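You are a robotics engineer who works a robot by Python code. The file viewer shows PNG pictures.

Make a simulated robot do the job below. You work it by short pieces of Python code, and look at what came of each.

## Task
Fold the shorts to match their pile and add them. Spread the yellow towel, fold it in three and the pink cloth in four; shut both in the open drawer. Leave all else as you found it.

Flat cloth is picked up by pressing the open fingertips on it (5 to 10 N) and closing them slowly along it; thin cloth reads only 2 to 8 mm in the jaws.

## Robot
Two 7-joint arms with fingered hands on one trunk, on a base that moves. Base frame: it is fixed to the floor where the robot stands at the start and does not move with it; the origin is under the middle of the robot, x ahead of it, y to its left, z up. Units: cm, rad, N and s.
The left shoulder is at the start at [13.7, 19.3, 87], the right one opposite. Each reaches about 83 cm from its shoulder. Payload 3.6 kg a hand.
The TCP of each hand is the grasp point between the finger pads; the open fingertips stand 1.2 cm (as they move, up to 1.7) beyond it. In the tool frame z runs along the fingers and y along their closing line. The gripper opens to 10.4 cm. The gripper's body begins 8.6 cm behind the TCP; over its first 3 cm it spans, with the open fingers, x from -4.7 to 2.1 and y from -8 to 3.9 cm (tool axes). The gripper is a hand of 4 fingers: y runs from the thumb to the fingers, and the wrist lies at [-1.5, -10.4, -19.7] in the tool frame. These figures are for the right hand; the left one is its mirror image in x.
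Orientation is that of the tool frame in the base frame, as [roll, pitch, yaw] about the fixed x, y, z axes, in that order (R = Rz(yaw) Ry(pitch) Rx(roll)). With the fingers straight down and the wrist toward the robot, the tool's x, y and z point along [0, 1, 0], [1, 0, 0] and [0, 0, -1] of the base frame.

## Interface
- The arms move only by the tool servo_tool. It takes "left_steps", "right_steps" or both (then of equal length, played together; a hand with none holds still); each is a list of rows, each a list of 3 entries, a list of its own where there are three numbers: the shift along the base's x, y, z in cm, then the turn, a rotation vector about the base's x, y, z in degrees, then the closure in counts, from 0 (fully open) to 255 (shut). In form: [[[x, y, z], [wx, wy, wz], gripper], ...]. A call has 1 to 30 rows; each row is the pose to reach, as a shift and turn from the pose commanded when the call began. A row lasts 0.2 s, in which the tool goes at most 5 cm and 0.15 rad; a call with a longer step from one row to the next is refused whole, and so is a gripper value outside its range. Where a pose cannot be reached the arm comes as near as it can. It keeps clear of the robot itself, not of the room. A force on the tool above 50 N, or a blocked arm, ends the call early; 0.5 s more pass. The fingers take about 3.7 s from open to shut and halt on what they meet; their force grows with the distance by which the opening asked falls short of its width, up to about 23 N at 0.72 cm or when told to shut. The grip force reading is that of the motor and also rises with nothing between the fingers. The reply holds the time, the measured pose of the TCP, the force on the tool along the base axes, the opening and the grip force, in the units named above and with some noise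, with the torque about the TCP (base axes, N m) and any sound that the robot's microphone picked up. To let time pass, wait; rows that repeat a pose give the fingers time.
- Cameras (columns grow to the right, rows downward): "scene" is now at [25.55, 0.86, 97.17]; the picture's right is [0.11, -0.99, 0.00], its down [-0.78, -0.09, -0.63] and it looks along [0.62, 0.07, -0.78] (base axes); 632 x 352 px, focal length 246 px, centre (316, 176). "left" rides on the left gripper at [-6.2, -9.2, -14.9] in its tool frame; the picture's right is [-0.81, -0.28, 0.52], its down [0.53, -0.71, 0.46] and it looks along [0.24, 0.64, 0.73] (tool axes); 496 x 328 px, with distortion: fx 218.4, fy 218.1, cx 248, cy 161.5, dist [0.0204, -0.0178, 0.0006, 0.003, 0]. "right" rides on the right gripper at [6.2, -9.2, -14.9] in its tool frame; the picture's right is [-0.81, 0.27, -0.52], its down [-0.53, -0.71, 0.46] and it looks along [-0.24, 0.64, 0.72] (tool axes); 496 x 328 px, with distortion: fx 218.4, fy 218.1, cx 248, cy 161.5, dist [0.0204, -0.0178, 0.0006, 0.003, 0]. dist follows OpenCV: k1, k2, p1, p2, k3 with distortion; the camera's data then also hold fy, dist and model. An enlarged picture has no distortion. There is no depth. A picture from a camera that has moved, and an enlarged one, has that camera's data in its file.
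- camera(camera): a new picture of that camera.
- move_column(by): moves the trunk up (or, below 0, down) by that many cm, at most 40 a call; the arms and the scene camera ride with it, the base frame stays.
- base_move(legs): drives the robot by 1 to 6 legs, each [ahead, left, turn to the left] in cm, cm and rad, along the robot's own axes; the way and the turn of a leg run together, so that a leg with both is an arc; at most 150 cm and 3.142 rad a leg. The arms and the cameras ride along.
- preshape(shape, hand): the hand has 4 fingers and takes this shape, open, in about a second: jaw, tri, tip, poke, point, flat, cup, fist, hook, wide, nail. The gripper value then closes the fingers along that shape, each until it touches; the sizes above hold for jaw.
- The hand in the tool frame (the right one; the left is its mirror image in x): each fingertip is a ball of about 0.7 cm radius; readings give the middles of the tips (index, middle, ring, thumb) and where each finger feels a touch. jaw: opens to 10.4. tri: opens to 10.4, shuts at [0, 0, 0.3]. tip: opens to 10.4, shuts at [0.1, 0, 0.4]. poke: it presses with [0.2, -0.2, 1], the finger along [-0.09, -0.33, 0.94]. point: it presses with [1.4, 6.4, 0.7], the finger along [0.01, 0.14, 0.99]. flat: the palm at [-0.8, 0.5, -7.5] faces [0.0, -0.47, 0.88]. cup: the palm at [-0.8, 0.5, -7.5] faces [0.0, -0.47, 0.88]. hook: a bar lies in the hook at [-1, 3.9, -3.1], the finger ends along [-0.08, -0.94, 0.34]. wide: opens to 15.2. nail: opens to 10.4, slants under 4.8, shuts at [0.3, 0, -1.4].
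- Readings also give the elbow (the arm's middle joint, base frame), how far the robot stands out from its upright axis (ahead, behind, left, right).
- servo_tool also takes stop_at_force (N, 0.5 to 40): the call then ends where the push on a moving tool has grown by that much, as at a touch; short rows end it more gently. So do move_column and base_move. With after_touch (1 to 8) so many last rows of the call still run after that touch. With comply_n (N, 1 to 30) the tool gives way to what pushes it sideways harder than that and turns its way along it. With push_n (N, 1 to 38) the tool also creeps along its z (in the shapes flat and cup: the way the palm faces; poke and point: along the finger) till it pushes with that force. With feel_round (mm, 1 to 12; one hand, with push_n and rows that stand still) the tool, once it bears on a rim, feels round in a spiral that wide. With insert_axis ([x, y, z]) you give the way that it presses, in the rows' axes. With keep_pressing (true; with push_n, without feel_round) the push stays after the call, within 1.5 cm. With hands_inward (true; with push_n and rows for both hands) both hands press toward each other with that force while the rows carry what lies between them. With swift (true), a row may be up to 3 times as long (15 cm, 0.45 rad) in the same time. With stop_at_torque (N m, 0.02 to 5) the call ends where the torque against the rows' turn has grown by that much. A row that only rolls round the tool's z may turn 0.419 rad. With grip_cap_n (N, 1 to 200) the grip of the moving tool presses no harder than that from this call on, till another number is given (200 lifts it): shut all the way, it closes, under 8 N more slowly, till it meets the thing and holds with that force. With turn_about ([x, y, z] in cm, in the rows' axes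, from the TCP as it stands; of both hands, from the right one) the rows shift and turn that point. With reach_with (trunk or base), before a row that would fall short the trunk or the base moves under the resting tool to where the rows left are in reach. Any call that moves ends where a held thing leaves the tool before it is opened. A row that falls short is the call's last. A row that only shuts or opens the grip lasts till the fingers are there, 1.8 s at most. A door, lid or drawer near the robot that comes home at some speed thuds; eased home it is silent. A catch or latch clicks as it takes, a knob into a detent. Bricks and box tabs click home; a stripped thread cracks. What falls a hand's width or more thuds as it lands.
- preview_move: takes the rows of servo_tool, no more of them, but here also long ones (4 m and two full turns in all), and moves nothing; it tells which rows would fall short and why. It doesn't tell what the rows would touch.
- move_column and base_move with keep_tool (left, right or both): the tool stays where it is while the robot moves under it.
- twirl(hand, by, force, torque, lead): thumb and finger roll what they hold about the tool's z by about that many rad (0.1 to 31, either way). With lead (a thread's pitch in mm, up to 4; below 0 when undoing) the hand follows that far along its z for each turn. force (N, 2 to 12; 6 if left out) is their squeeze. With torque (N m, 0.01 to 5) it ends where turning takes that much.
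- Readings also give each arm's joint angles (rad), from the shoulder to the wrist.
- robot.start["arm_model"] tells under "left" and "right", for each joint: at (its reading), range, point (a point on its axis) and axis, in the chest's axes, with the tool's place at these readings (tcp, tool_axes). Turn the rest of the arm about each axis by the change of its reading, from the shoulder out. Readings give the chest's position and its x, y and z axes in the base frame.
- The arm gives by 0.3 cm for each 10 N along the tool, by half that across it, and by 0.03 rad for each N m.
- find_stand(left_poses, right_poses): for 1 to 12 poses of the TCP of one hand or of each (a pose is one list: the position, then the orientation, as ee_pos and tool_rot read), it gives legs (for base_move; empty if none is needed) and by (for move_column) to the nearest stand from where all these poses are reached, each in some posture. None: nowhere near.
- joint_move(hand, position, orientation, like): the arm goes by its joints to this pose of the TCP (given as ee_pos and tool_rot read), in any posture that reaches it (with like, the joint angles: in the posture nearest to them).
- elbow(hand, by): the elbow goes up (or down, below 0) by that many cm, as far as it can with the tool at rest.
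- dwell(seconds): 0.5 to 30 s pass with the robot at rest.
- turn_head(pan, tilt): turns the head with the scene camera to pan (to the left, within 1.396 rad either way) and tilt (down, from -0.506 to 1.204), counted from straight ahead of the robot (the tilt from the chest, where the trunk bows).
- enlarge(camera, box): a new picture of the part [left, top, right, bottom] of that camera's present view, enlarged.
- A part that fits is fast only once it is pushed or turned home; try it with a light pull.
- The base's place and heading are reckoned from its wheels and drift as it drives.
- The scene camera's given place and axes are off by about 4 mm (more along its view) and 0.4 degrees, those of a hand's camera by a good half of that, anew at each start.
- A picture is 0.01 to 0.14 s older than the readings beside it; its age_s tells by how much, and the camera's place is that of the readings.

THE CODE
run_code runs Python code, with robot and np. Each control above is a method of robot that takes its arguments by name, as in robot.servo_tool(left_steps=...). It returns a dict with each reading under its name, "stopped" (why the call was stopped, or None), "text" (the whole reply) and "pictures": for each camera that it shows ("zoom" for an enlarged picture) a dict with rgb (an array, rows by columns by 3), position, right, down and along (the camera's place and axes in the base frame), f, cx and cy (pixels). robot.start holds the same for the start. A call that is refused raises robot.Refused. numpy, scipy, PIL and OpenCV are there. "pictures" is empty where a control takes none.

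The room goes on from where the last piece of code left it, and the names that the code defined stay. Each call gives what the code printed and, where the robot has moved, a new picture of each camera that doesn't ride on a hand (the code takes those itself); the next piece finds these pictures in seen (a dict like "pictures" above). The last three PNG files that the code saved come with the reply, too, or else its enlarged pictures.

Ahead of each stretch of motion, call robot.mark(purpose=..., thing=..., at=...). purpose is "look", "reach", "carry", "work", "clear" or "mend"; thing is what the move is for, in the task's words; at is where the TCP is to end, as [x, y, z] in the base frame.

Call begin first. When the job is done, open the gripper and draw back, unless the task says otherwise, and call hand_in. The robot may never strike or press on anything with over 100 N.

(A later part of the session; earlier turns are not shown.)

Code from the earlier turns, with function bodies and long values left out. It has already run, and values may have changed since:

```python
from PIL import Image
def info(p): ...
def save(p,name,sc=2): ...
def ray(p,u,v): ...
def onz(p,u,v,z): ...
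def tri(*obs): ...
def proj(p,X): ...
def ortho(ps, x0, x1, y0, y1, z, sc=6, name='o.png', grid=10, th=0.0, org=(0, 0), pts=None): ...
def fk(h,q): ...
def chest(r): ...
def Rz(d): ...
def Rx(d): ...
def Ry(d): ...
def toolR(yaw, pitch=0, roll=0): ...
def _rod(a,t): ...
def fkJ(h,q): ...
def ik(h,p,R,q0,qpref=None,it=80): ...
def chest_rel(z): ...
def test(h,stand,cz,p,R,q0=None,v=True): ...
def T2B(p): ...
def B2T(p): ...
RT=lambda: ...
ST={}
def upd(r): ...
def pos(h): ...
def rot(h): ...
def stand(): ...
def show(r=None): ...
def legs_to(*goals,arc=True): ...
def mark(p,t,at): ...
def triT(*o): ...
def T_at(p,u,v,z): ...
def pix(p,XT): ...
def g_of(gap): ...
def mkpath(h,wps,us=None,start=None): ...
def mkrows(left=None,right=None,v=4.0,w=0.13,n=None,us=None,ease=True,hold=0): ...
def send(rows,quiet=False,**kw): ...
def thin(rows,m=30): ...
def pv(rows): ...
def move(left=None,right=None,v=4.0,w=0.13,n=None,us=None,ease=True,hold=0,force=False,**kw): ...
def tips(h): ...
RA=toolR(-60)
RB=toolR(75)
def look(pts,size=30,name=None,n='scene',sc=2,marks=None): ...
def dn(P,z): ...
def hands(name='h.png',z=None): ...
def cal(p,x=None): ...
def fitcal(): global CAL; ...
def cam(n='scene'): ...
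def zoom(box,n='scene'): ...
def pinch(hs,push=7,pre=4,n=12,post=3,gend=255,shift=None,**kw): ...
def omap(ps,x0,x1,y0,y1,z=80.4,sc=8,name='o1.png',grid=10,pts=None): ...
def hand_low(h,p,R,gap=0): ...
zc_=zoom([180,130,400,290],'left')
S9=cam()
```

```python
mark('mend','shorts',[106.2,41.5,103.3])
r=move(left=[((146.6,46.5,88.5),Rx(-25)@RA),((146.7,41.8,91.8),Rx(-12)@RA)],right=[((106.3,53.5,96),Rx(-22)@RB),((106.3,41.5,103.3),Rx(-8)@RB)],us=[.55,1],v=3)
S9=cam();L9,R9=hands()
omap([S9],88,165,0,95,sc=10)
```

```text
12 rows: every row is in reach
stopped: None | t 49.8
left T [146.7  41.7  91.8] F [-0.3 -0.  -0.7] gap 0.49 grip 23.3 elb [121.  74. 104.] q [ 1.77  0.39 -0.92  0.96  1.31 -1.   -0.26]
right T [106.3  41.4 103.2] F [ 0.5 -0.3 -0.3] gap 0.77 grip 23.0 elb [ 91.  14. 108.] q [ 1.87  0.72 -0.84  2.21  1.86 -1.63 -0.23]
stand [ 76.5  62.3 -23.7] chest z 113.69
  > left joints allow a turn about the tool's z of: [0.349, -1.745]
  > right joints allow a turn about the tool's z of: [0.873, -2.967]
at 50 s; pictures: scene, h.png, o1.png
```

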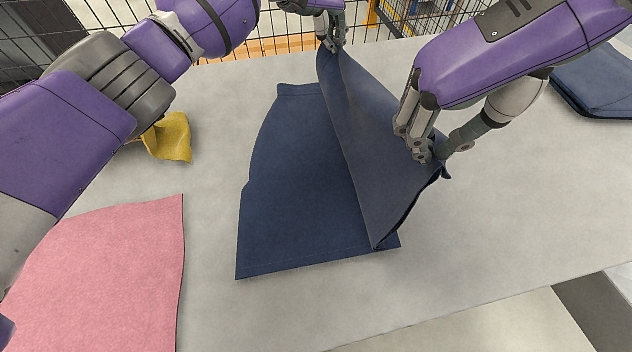

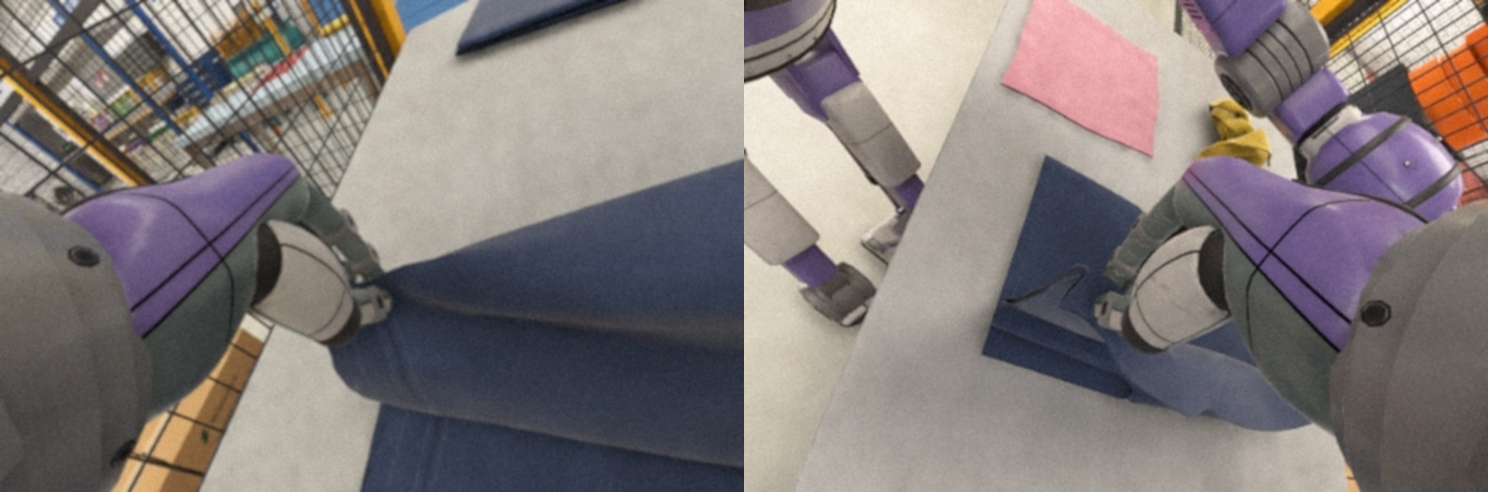

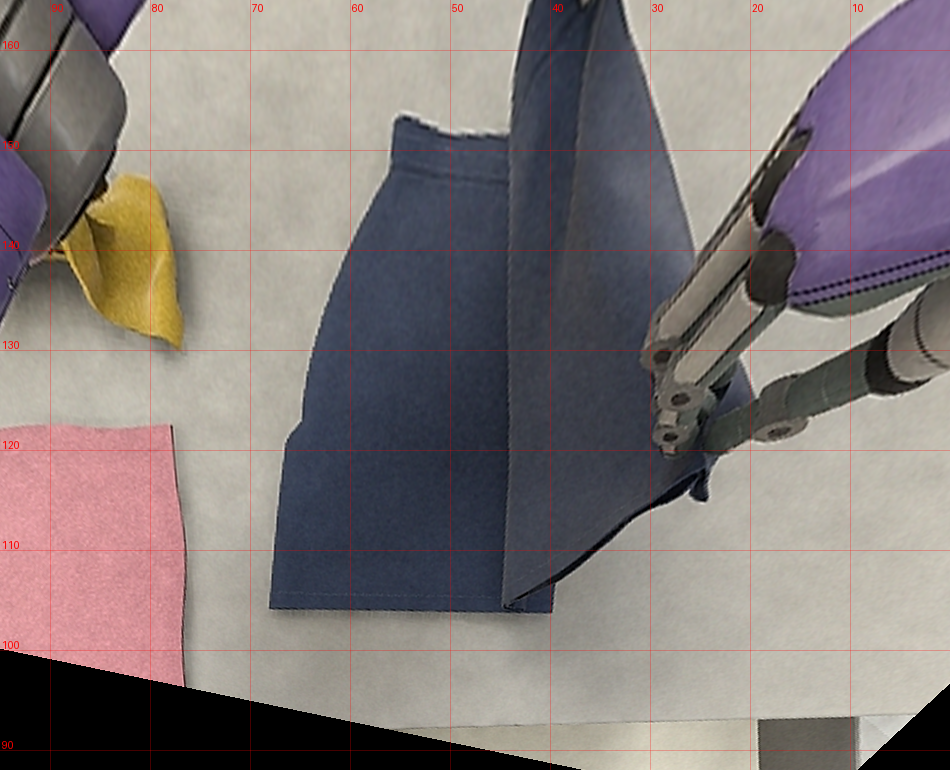

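```python
mark('mend','shorts',[106.3,38.3,107.8])
r=move(left=[((146.7,37.0,96.5),Rx(-5)@RA)],right=[((106.3,38.3,107.8),Rx(0)@RB)],v=2)
S9=cam();L9,R9=hands()
omap([S9],88,165,0,95,sc=10)
```

```text
6 rows: every row is in reach
stopped: None | t 52.1
left T [146.6  37.   96.5] F [-0.5 -0.1 -0.8] gap 0.49 grip 23.3 elb [121.  67. 110.] q [ 1.98  0.17 -0.97  0.65  1.24 -1.11 -0.26]
right T [106.4  38.3 107.9] F [ 0.5 -0.2 -0.5] gap 0.73 grip 23.3 elb [ 88.  13. 109.] q [ 1.86  0.8  -0.71  2.08  2.03 -1.64 -0.34]
stand [ 76.5  62.3 -23.7] chest z 113.69
  > left joints allow a turn about the tool's z of: [0.175, -1.222]
  > right joints allow a turn about the tool's z of: [2.269, -2.618]
at 54 s; pictures: scene, h.png, o1.png
```

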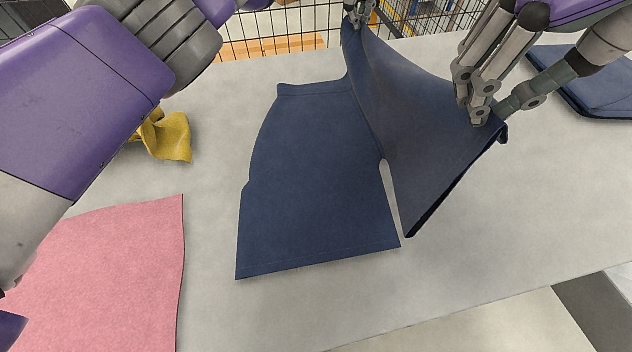

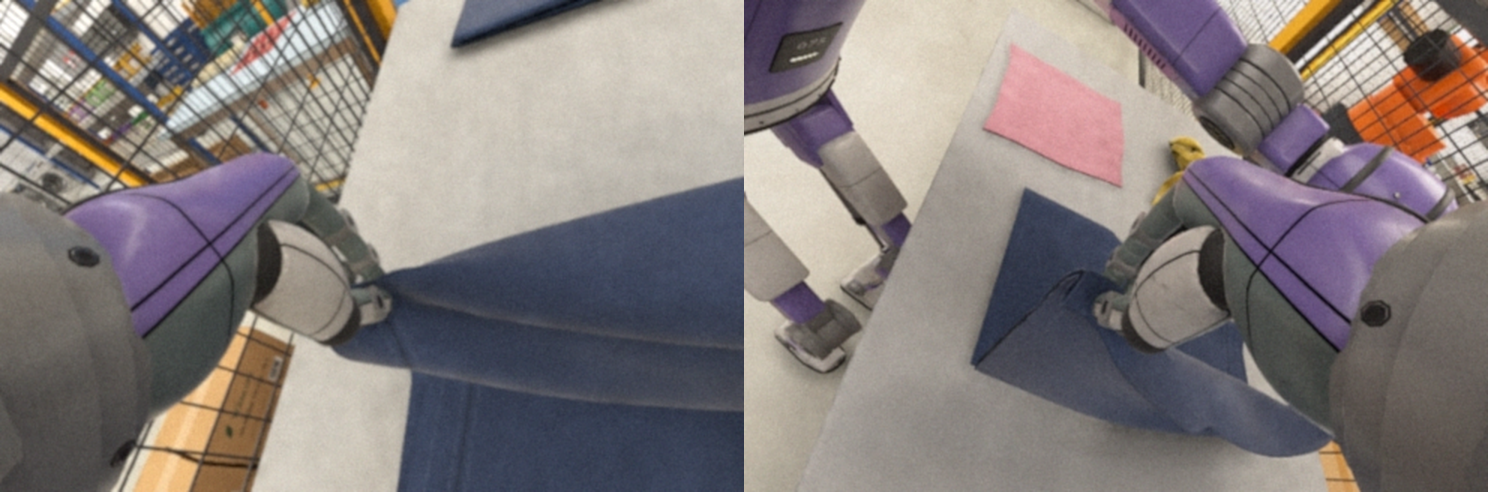

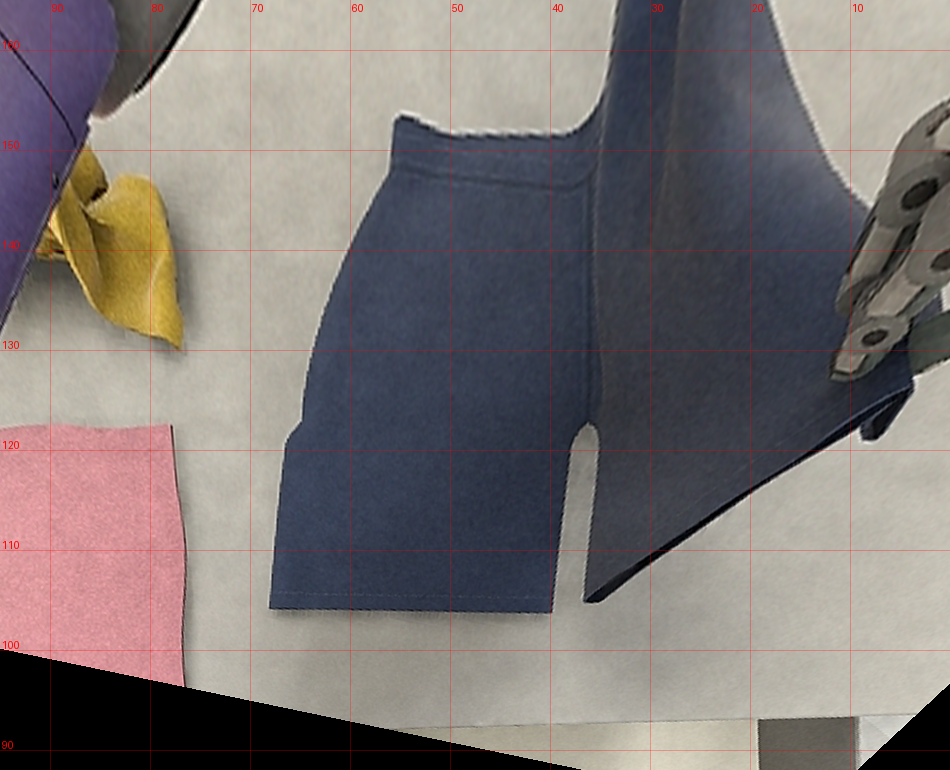

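```python
print(triT((S9,409,238),(R9,(978-744)/1.5,365/1.5)))
mark('work','shorts',[106.4,61.3,84.2])
r=move(left=[((146.6,39.3,94.6),Rx(-10)@RA),((146.5,47.5,86.3),Rx(-30)@RA),((146.4,49.3,84.2),Rx(-35)@RA)],right=[((106.3,40.8,105.5),Rx(-4)@RB),((106.4,50.5,95.8),Rx(-20)@RB),((106.5,61.3,84.4),Rx(-35)@RB)],us=[.12,.55,1],v=2.2)
S9=cam();L9,R9=hands()
zb_=look([106,54,81],40,'b.png');za_=look([148,46,82],32,'a.png')
```

```text
(array([104. ,  39.1,  83.2]), [0.1, 0.1])
18 rows: every row is in reach
stopped: None | t 58.1
left T [146.5  49.3  84.2] F [-0.2  0.2 -0.6] gap 0.49 grip 23.0 elb [117.  82.  95.] q [ 1.34  0.55 -0.58  1.04  1.76 -0.8  -0.78]
right T [106.5  61.3  84.4] F [1.1 0.4 0.4] gap 0.73 grip 22.9 elb [105.  35. 104.] q [ 1.83 -0.1  -1.6   1.99  1.16 -1.68  0.3 ]
stand [ 76.5  62.3 -23.7] chest z 113.67
  > left joints allow a turn about the tool's z of: [0.524, -0.175]
  > right joints allow a turn about the tool's z of: [1.047, -1.396]
at 58 s; pictures: scene, h.png, b.png, a.png
```

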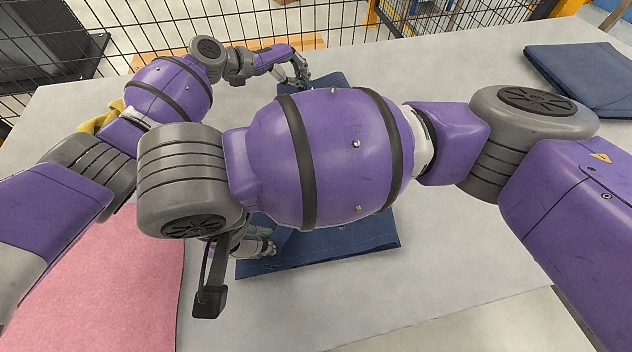

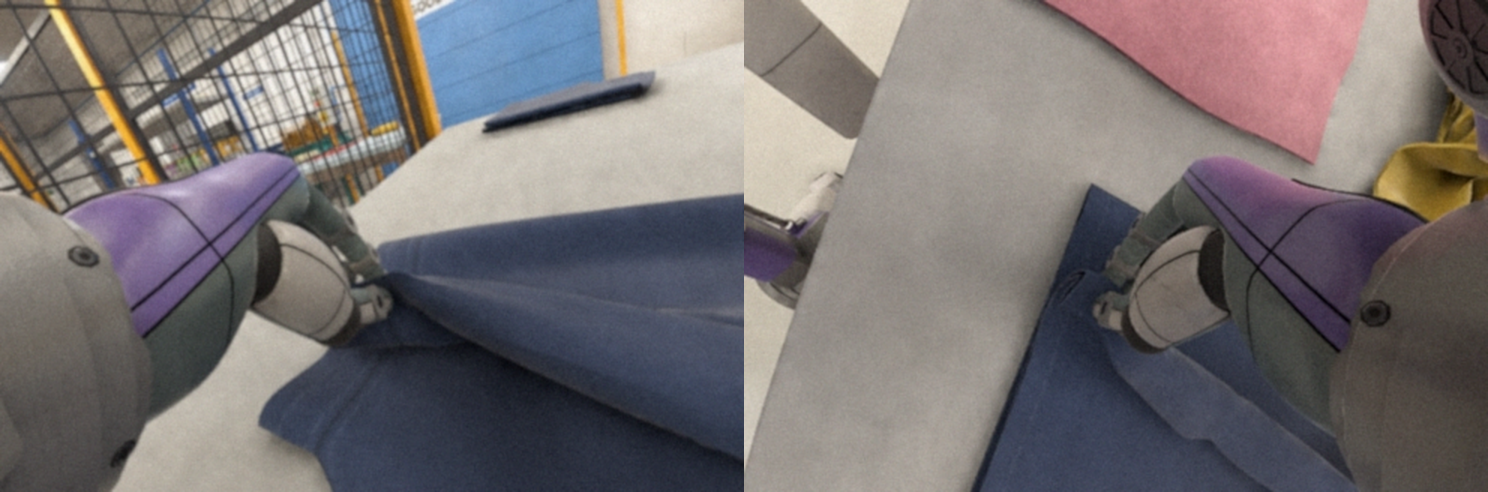

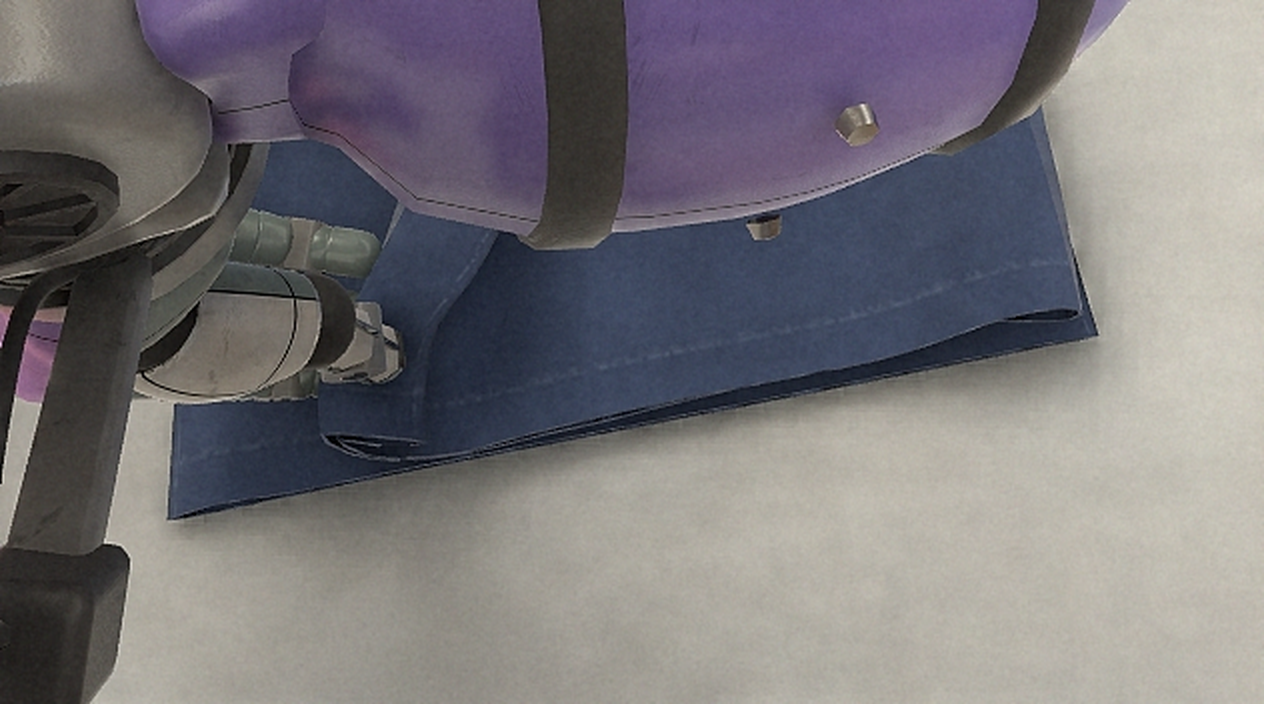

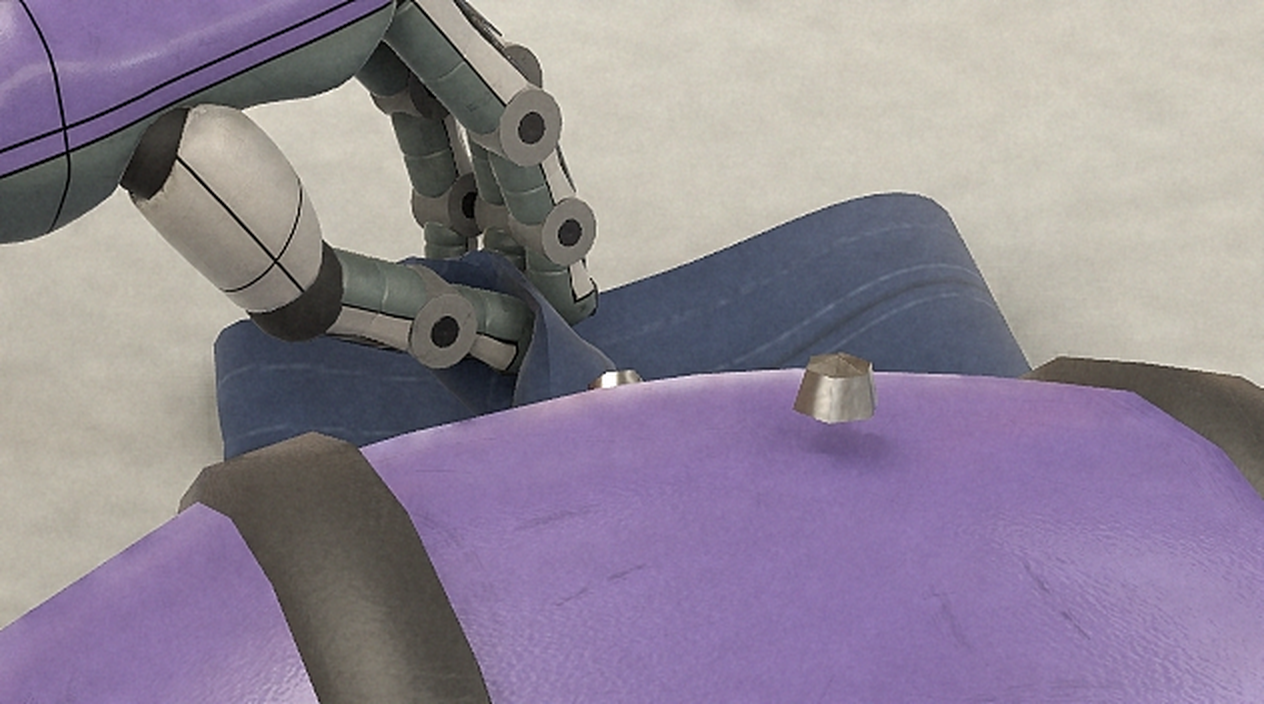

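```python
mark('clear','shorts',[108,66,93])
g5=g_of(5.0)
rows=mkrows(left=[((146.4,50.5,84.1),None,255),((146.4,55.0,85.0),None,g5),((146,59,89),Rx(-28)@RA,g5),((144,60,96),Rx(-10)@RA,g5)],
            right=[((106.5,62.8,84.0),None,255),((106.5,67.0,84.8),None,g5),((106.8,69,89),Rx(-25)@RB,g5),((109,64,96),Rx(-5)@RB,g5)],us=[.1,.55,.75,1],n=20,ease=False)
rows={k:v for k,v in rows.items()}
if pv(rows): r=send(rows)
S9=cam();L9,R9=hands()
```

```text
20 rows: every row is in reach
stopped: None | t 63.3
left T [144.   59.9  96. ] F [ 0.3  0.  -0.4] gap 4.79 grip 0.0 elb [118.  90. 104.] q [ 1.61  0.89 -0.73  1.45  1.48 -1.18 -0.25]
right T [109.  64.  96.] F [0.  0.  0.2] gap 4.76 grip 0.0 elb [104.  27. 110.] q [ 2.02  0.15 -1.36  2.1   1.44 -1.25  0.23]
stand [ 76.5  62.3 -23.7] chest z 113.59
  > left joints allow a turn about the tool's z of: [1.047, -2.967]
  > right joints allow a turn about the tool's z of: [1.396, -2.094]
at 63 s; pictures: scene, h.png
```

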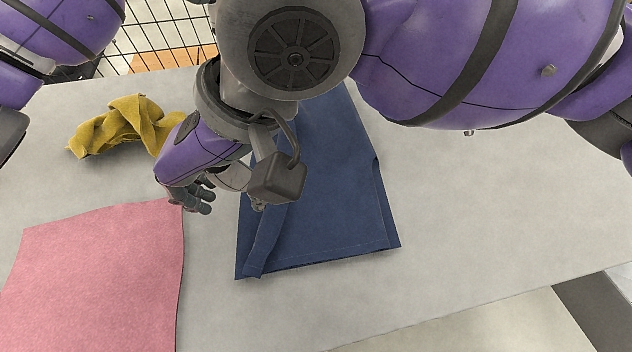

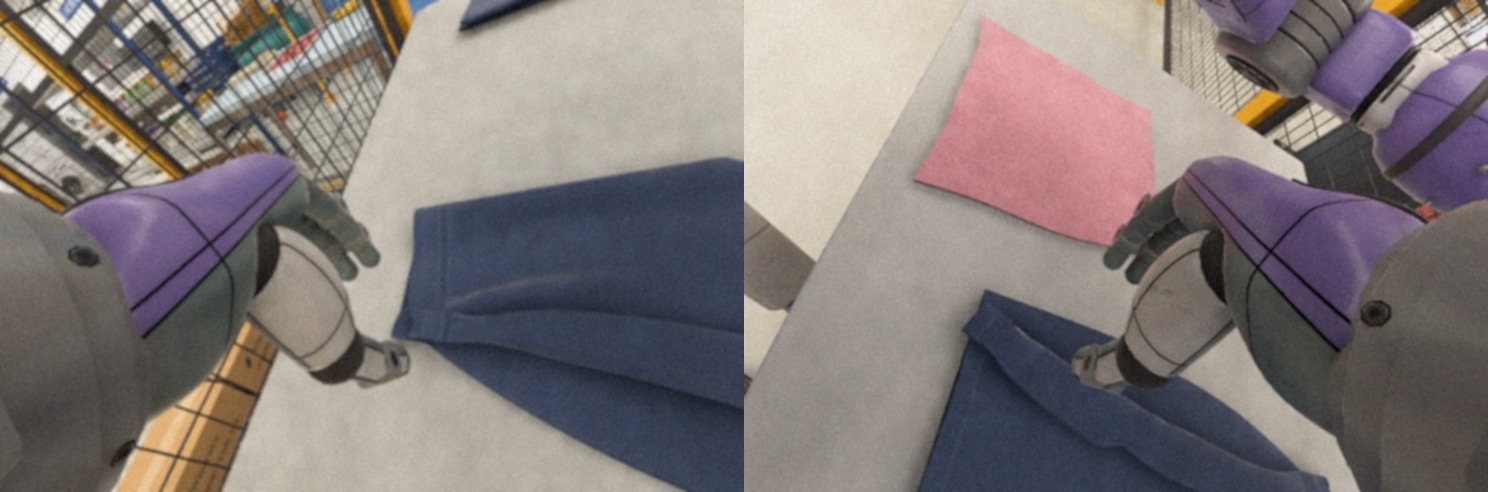

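```python
a=omap([L9],95,160,30,80,z=81.3,sc=10,name='t1.png',grid=5);b=omap([R9],95,160,30,80,z=81.3,sc=10,name='t2.png',grid=5)
zb_=look([112,58,81],40)
c=omap([S9,zb_],95,160,30,80,z=81.3,sc=10,name='t3.png',grid=5)
def cat(names,out):
    ims=[np.array(Image.open(n).convert('RGB')) for n in names];H=max(i.shape[0] for i in ims)
    Image.fromarray(np.hstack([np.pad(i,((0,H-i.shape[0]),(0,4),(0,0))) for i in ims])).save(out)
    import os
    for n in names:os.remove(n)
cat(['t1.png','t2.png','t3.png'],'o1.png')
def bright(p,name,sc=2,gain=1.8):
    im=np.clip((p['rgb']/255.)**0.8*gain*255*.8,0,255).astype(np.uint8);im=Image.fromarray(im);im.resize((int(im.width*sc),int(im.height*sc)),Image.LANCZOS).save(name)
bright(look([108,63,81],20),'b.png');bright(zoom([250,90,496,300],'left'),'c.png')
```

```text
at 63 s; pictures: o1.png, b.png, c.png
```

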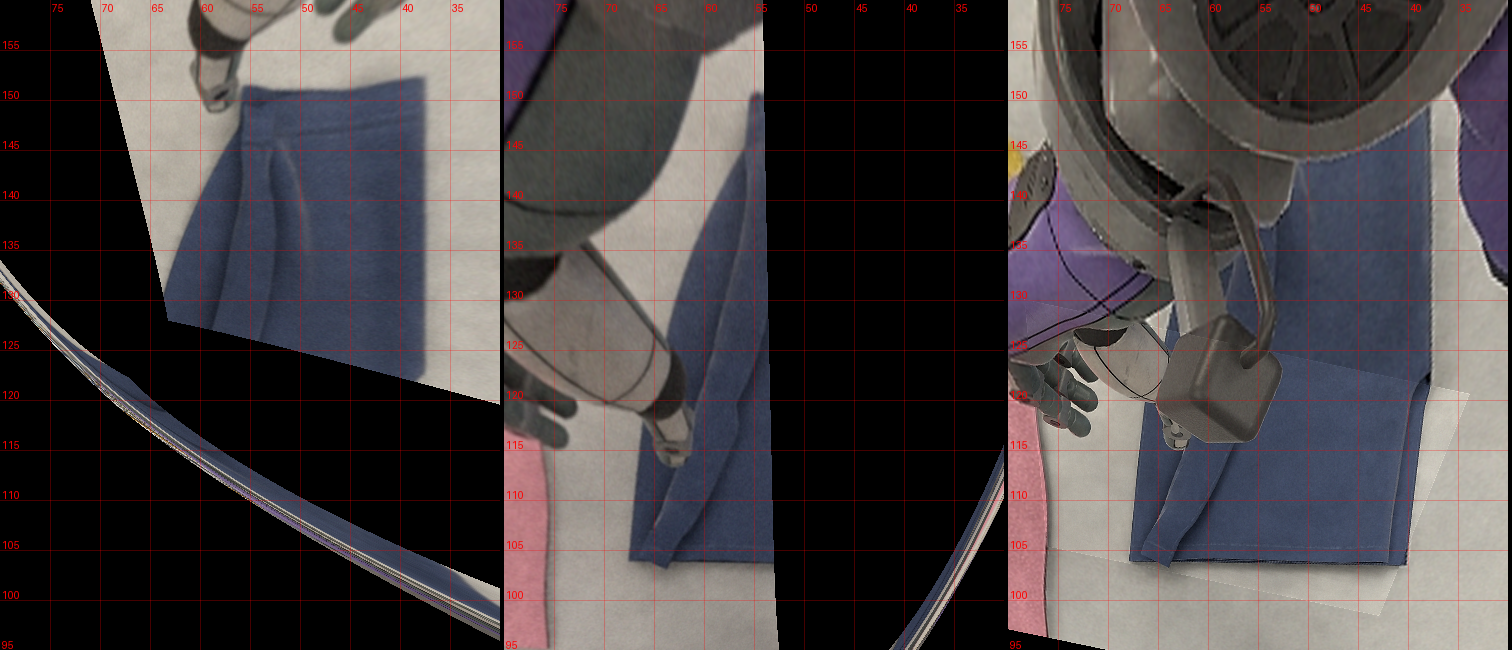

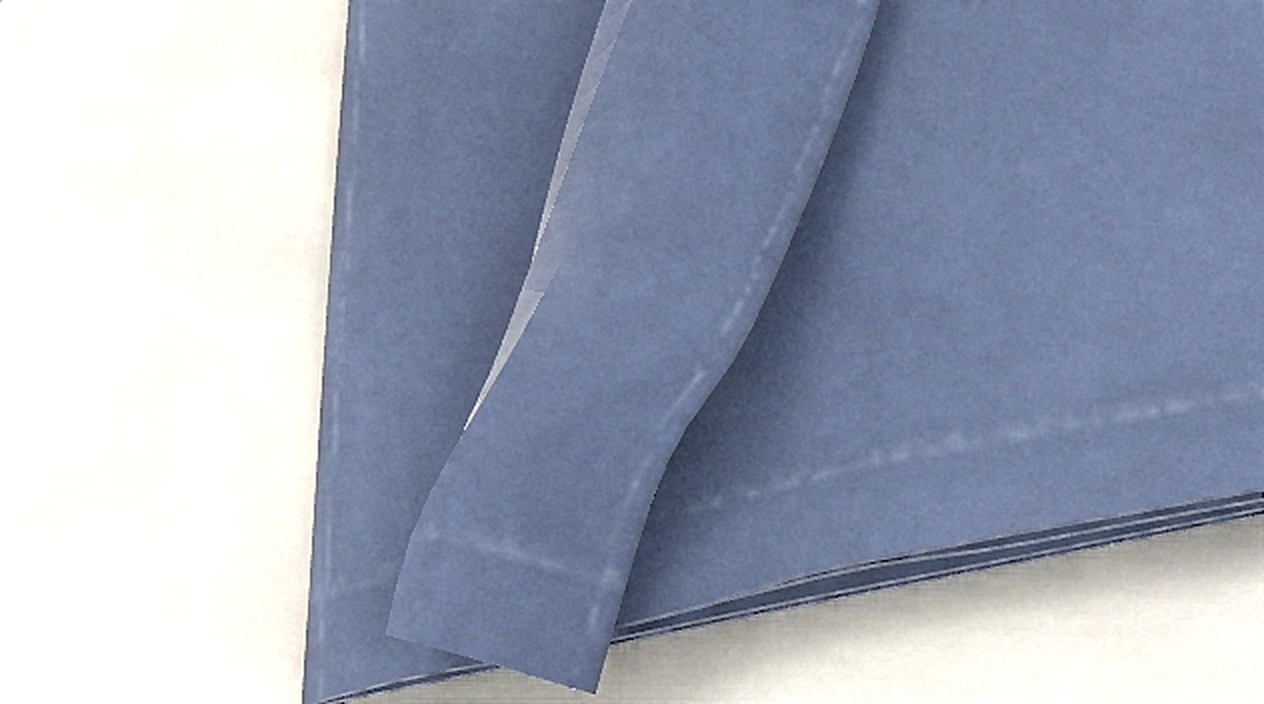

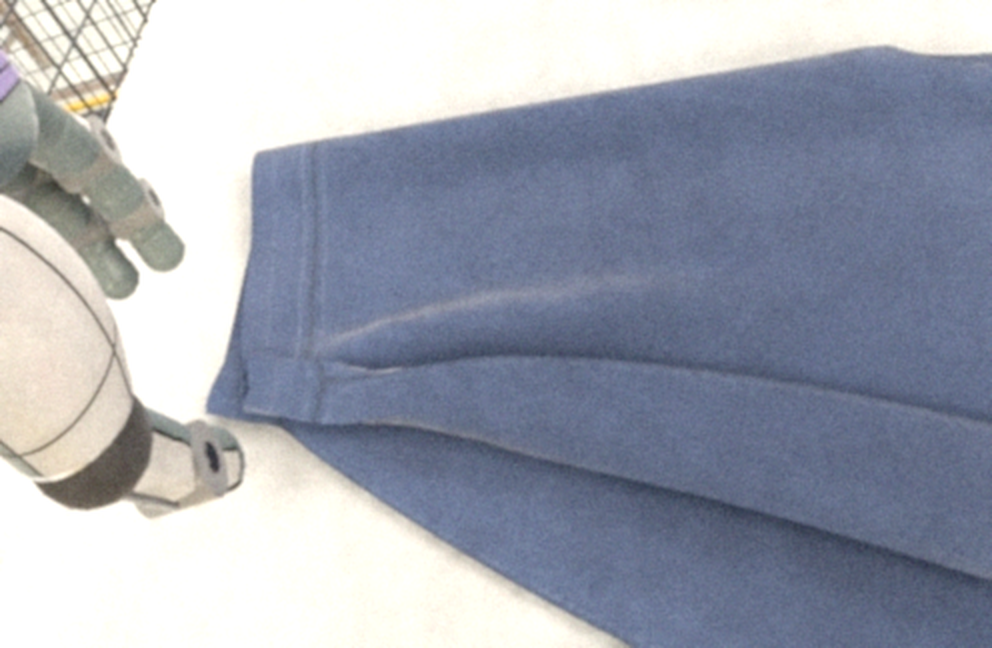

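```python
def rel2T(p,s_=None):
    s_=stand() if s_ is None else s_;return Rz(s_[2])@np.array(p,float)+[s_[0],s_[1],0]
def T2rel(p,s_=None):
    s_=stand() if s_ is None else s_;return Rz(-s_[2])@(np.array(p,float)-[s_[0],s_[1],0])
mark('reach','shorts',[143,33,97])
hd=stand()[2]
r=move(right=[(rel2T((48,-8,98)),toolR(hd+55),g_of(6)),(rel2T((63,-17,97)),toolR(hd+20),g_of(6))],left=[(rel2T((62,22,97)),None,g_of(7)),(rel2T((62,20,98)),toolR(hd-45),g_of(7))],us=[.5,1])
if r is not None:
    L=legs_to((77.5,46,0));print(L)
    r=upd(robot.base_move(legs=L));show(r)
    upd(robot.turn_head(pan=0.1,tilt=0.9))
    S10=cam();L10,R10=hands()
```

```text
15 rows: every row is in reach
stopped: None | t 66.8
left T [141.3  55.7  98. ] F [ 0.   0.  -0.2] gap 7.03 grip 0.1 elb [121.  85. 106.] q [ 1.78  0.75 -0.84  1.43  1.4  -1.39 -0.26]
right T [127.4  21.5  97. ] F [0.1 0.3 0. ] gap 5.98 grip 0.0 elb [ 90.  13. 110.] q [ 1.98  0.79 -1.25  1.59  1.22 -1.21  0.44]
stand [ 76.5  62.3 -23.7] chest z 113.64
  > left joints allow a turn about the tool's z of: [1.047, -2.967]
  > right joints allow a turn about the tool's z of: [2.269, -1.396]
[[4.34, -15.91, 0.414]]
stopped: None | t 68.9
left T [139.6  65.2  98. ] F [-0.1  0.2 -0.3] gap 7.03 grip 0.0 elb [109.  84. 106.] q [ 1.77  0.75 -0.84  1.43  1.4  -1.39 -0.26]
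right T [140.1  28.2  97.1] F [0.1 0.2 0.5] gap 5.98 grip 0.1 elb [109.   6. 110.] q [ 1.98  0.79 -1.25  1.6   1.22 -1.21  0.44]
stand [77.3 45.8 -0.3] chest z 113.64
at 70 s; pictures: scene, h.png
```

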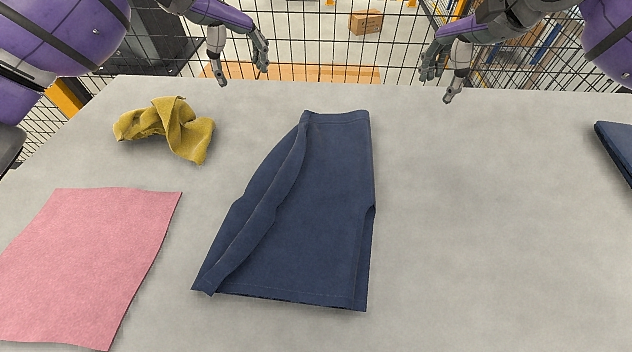

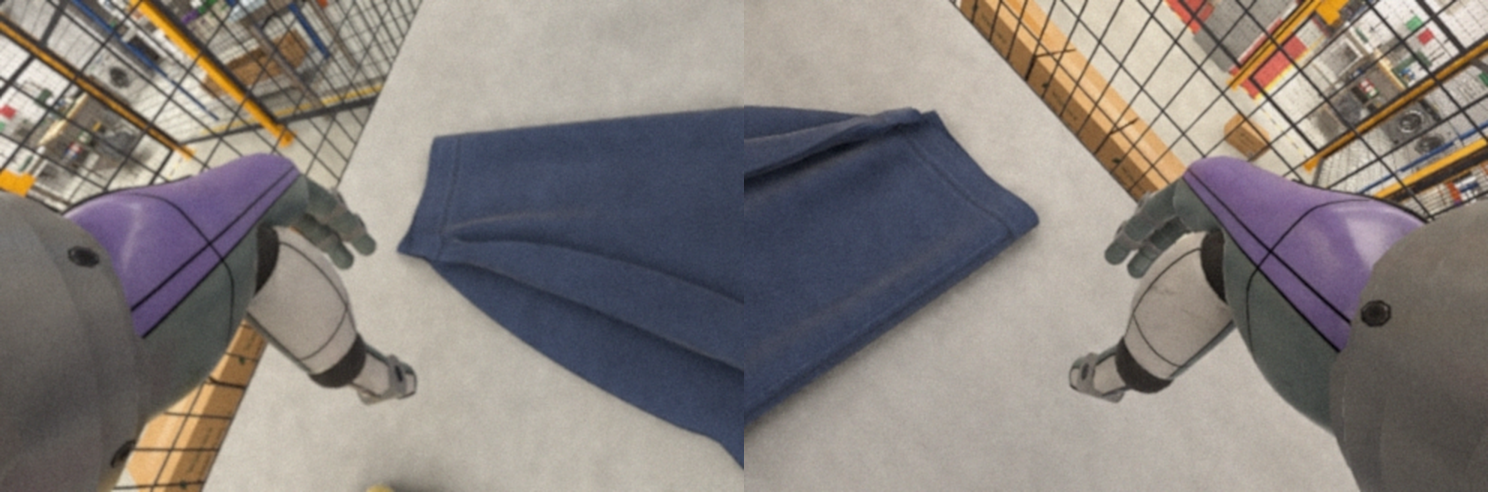

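```python
za_=look([146,50,82],24);bright(za_,'a.png')
zb_=look([126,55,82],50);bright(zb_,'b.png')
zc_=zoom([0,40,160,140],'right');bright(zc_,'c.png')
```

```text
at 70 s; pictures: a.png, b.png, c.png
```

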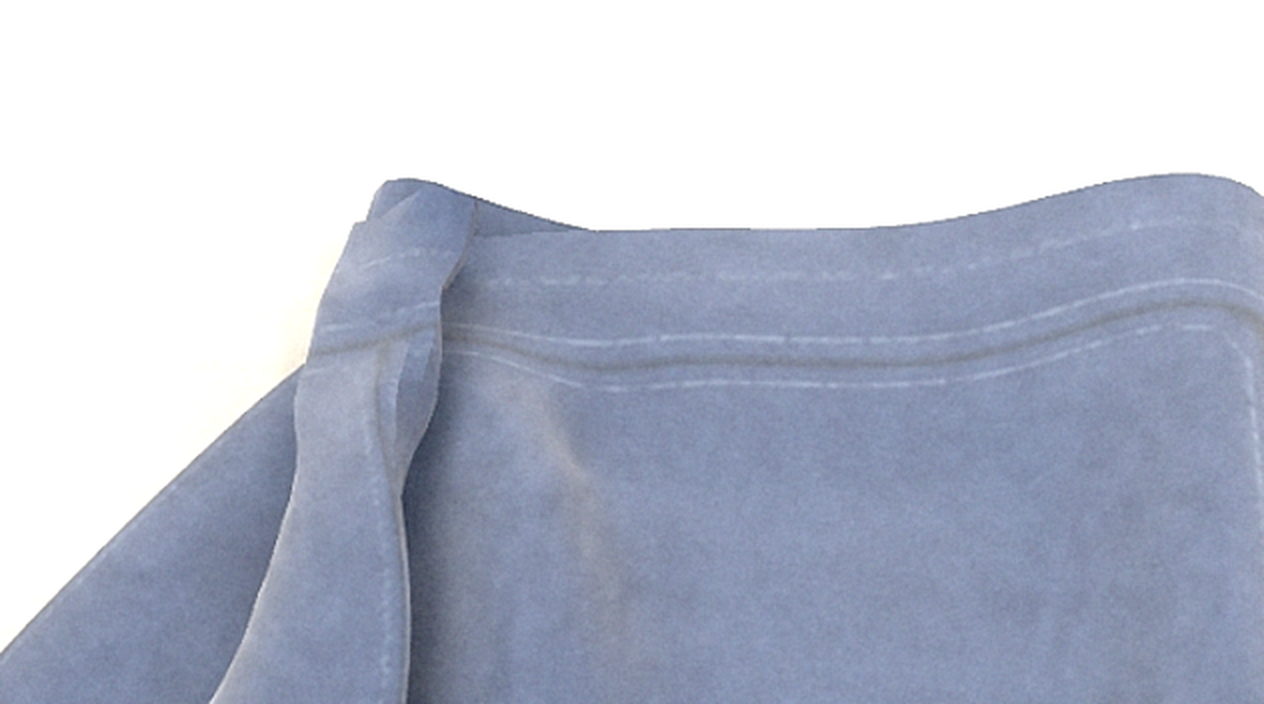

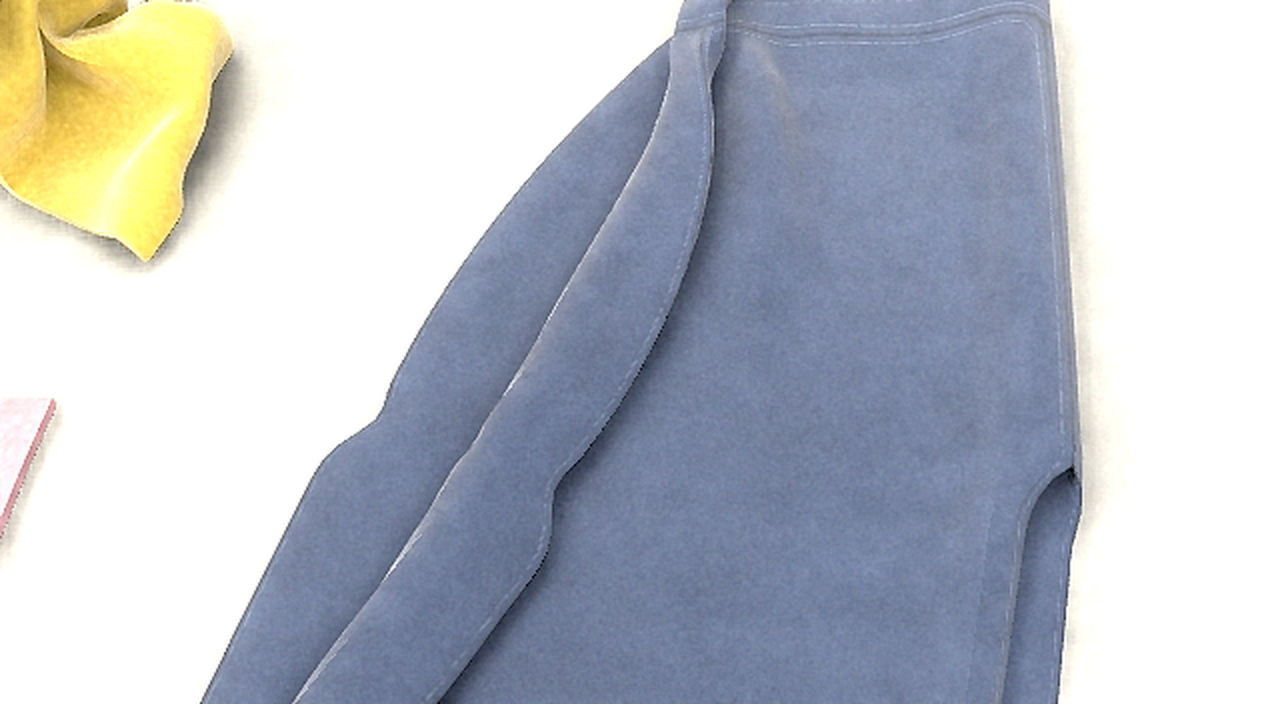

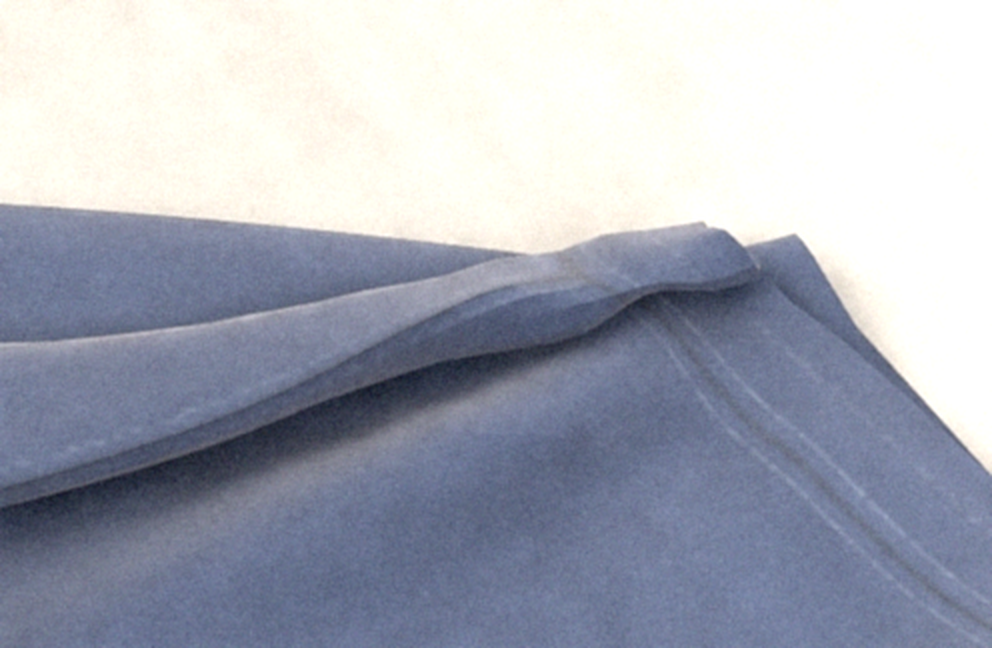

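```python
print('tail far corner',triT((za_,475/2,205/2),(zc_,760/2,270/2)))
print('tail band top',triT((za_,385/2,335/2),(zc_,570/2,262/2)))
print('tail apex end',triT((za_,358/2,223/2),(zc_,702/2,223/2)))
print('bottom corner',triT((za_,385/2,181/2),(zc_,795/2,236/2),(L10,398/1.5,250/1.5)))
print('band on flap near tail',triT((za_,450/2,336/2),(zc_,665/2,315/2)))
print('fold corner',triT((za_,1262/2,195/2),(R10,(1037-744)/1.5,214/1.5),(L10,434/1.5,138/1.5)))
print('notch',triT((zb_,555/2,485/2),(R9,(1108-744)/1.5,445/1.5)))
print('hem tail corner',triT((S10,211,297),(R9,(962-744)/1.5,329/1.5)))
omap([S10,zb_,za_],95,160,30,80,z=82,sc=12,grid=5)
```

```text
tail far corner (array([148.6,  53.1,  83. ]), [0.1, 0.1])
tail band top (array([144.6,  54.4,  83.2]), [0.01, 0.01])
tail apex end (array([148.7,  55.3,  82.4]), [0.11, 0.11])
bottom corner (array([151.4,  55.2,  81.3]), [0.13, 0.14, 0.01])
band on flap near tail (array([146.3,  53.3,  81.8]), [0.04, 0.04])
fold corner (array([151.6,  38.4,  82.2]), [0.31, 0.26, 0.22])
notch (array([118.5,  56.7,  82.2]), [0.92, 0.92])
hem tail corner (array([103. ,  63.5,  82.9]), [0.04, 0.04])
at 70 s; pictures: o1.png
```

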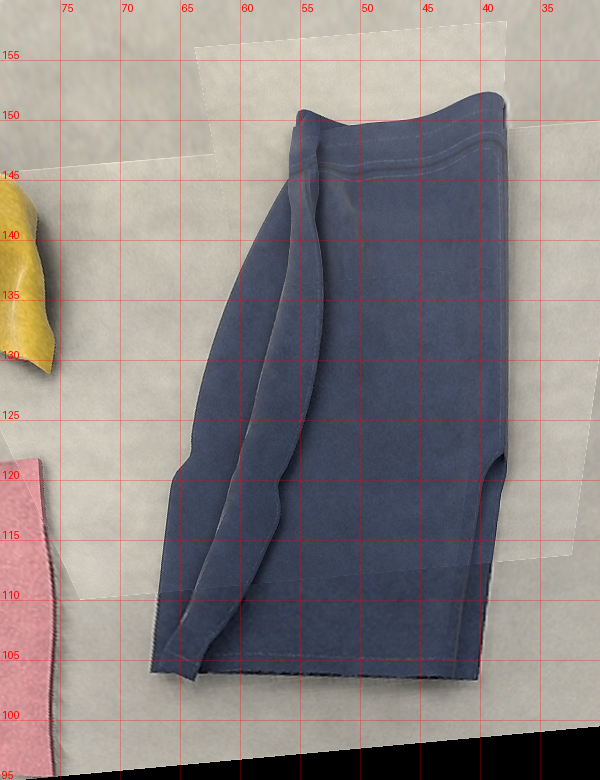

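```python
def tips_tool(h,gap):
    sx=1 if h=='right' else -1;y=gap/2+.7
    return np.array([[.6*sx,y,.35],[-1.1*sx,y,.4],[-2.75*sx,y+.1,0],[0,-y-.1,.25]])
def by_finger(h,P,R,gap,bottom):
    t=tips_tool(h,gap)@R.T;p=np.array([P[0],P[1],0.])-t[1];p[2]=bottom+.7-t[:3,2].min();return p
gp=8.0;gg=g_of(gp)
sw=[((145,50.3),toolR(-45,-12,5),81.9),((142.5,57.3),toolR(-48,-14,5),81.8),((132,60.2),toolR(-60,-15,3),81.5),((120,63.2),toolR(-78,-15,-3),81.4),((110,66),toolR(-92,-15,-10),81.4),((104.5,68.5),toolR(-100,-15,-14),81.6)]
SW=[(by_finger('left',P,R,gp,b),R,gg) for P,R,b in sw]
q=np.array(ST['left_joint angles'])
for p,R,_ in SW:
    q,e,P=test('left',stand(),113.64,p,R,q);print('   tips z',(p+tips_tool('left',gp)@R.T)[:,2].round(1))
RC=toolR(15);gC=g_of(5.0);PC=np.array([149.3,41.5,81.3])
test('right',stand(),113.64,PC,RC)
pv(mkrows(left=[(SW[0][0]+[0,0,5],SW[0][1],gg),SW[0]],right=[(PC+[-1,-1,6],RC,gC),(PC+[0,0,1.5],)]))
pv(mkrows(left=[(SW[0][0]+[0,0,5],SW[0][1],gg)]+SW))
```

```text
left [141.  53.  84.] err 0.1 q [ 1.57  0.3  -0.81  1.25  0.86 -1.43 -0.18] marg 0.58 j6 elb [35. 26. 99.] wr [ 59.  11. 105.]
   tips z [82.6 82.7 83.2 84.7]
left [139.  60.  84.] err 0.1 q [ 1.52  0.48 -0.78  1.39  0.96 -1.48 -0.28] marg 0.53 j6 elb [33. 32. 98.] wr [ 57.  18. 106.]
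   tips z [82.5 82.6 83.1 84.9]
left [129.  63.  84.] err 0.0 q [ 1.35  0.76 -0.75  1.8   1.16 -1.52 -0.32] marg 0.49 j6 elb [27. 39. 98.] wr [ 49.  23. 106.]
   tips z [82.2 82.2 82.7 84.8]
left [118.  67.  84.] err 0.1 q [ 1.14  1.02 -0.62  2.08  1.44 -1.52 -0.53] marg 0.44 j4 elb [20. 45. 99.] wr [ 42.  27. 105.]
   tips z [82.2 82.1 82.4 84.8]
left [109.  70.  84.] err 0.1 q [ 0.94  1.26 -0.54  2.24  1.65 -1.49 -0.72] marg 0.27 j4 elb [ 15.  48. 103.] wr [ 37.  30. 105.]
   tips z [82.4 82.1 82.2 84.9]
left [104.  73.  84.] err 0.1 q [ 0.92  1.46 -0.62  2.32  1.77 -1.4  -0.88] marg 0.20 j4 elb [ 12.  50. 109.] wr [ 34.  31. 105.]
   tips z [82.8 82.3 82.3 85.2]
right [149.  42.  81.] err 0.1 q [ 1.58  0.1  -0.75  0.91  0.53 -1.1   0.26] marg 0.50 j2 elb [ 36. -20.  99.] wr [ 62.  -8. 101.]
8 rows: every row is in reach
19 rows: every row is in reach
at 70 s; pictures: scene
```

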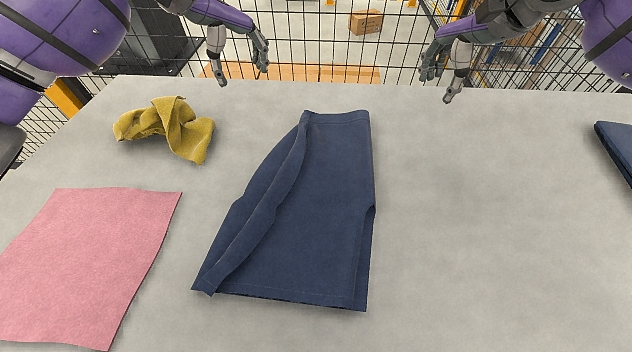

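```python
mark('mend','shorts',SW[0][0])
r=move(left=[(SW[0][0]+[0,0.5,5],SW[0][1],gg),SW[0]],right=[(PC+[-1,-1,7],RC,gC),(PC+[0,0,2.2],)],v=3.5)
r=move(right=[(PC+[0,0,-.5],)],v=.7,stop_at_force=2.5)
za_=look([146,50,82],30);bright(za_,'a.png',gain=1.4)
r=move(left=SW[1:3],v=1.6)
zb_=look([135,55,82],60);bright(zb_,'b.png',gain=1.4);L10,R10=hands()
```

```text
9 rows: every row is in reach
stopped: None | t 72.9
left T [140.9  52.9  84. ] F [ 0.2  0.1 -0.1] gap 8.19 grip 0.1 elb [114.  74. 102.] q [ 1.72  0.39 -1.1   1.24  1.07 -1.29 -0.09]
right T [149.3  41.5  83.5] F [-0.2  0.   0.2] gap 5.0 grip 0.1 elb [115.  22. 105.] q [ 1.85  0.22 -1.35  0.91  0.99 -0.95  0.48]
stand [77.4 45.7 -0.3] chest z 113.63
  > left joints allow a turn about the tool's z of: [0.698, -1.047]
  > right joints allow a turn about the tool's z of: [0.873, -0.524]
6 rows: every row is in reach
stopped: stopped in row 6 (right hand): the force on the tool changed by as much as was asked; the commanded pose now lies on the row's line, as far along as the tool got | t 74.8
left T [140.9  52.8  84. ] F [ 0.1 -0.1 -0.2] gap 8.19 grip 0.0 elb [114.  74. 102.] q [ 1.72  0.39 -1.1   1.24  1.07 -1.29 -0.09]
right T [149.3  41.6  81.6] F [-0.2 -0.4  2.2] gap 5.04 grip 0.1 elb [115.  23. 104.] q [ 1.82  0.2  -1.35  0.86  0.98 -0.91  0.46]
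stand [77.4 45.7 -0.3] chest z 113.63
  > right joints allow a turn about the tool's z of: [0.873, -0.524]
  > stopped in row 6 (right hand): the force on the tool changed by as much as was asked; the commanded pose now lies on the row's line, as far along as the tool got
14 rows: every row is in reach
stopped: None | t 78.1
left T [128.8  63.5  83.8] F [ 0.6 -0.2  0.2] gap 8.19 grip 0.0 elb [105.  87. 102.] q [ 1.54  0.86 -1.03  1.79  1.29 -1.35 -0.26]
right T [149.3  41.5  81.6] F [-0.3 -0.4  2.7] gap 5.04 grip 0.1 elb [115.  23. 104.] q [ 1.82  0.2  -1.35  0.86  0.98 -0.91  0.46]
stand [77.4 45.7 -0.3] chest z 113.68
  > left joints allow a turn about the tool's z of: [2.793, -2.967]
at 78 s; pictures: scene, a.png, b.png, h.png
```

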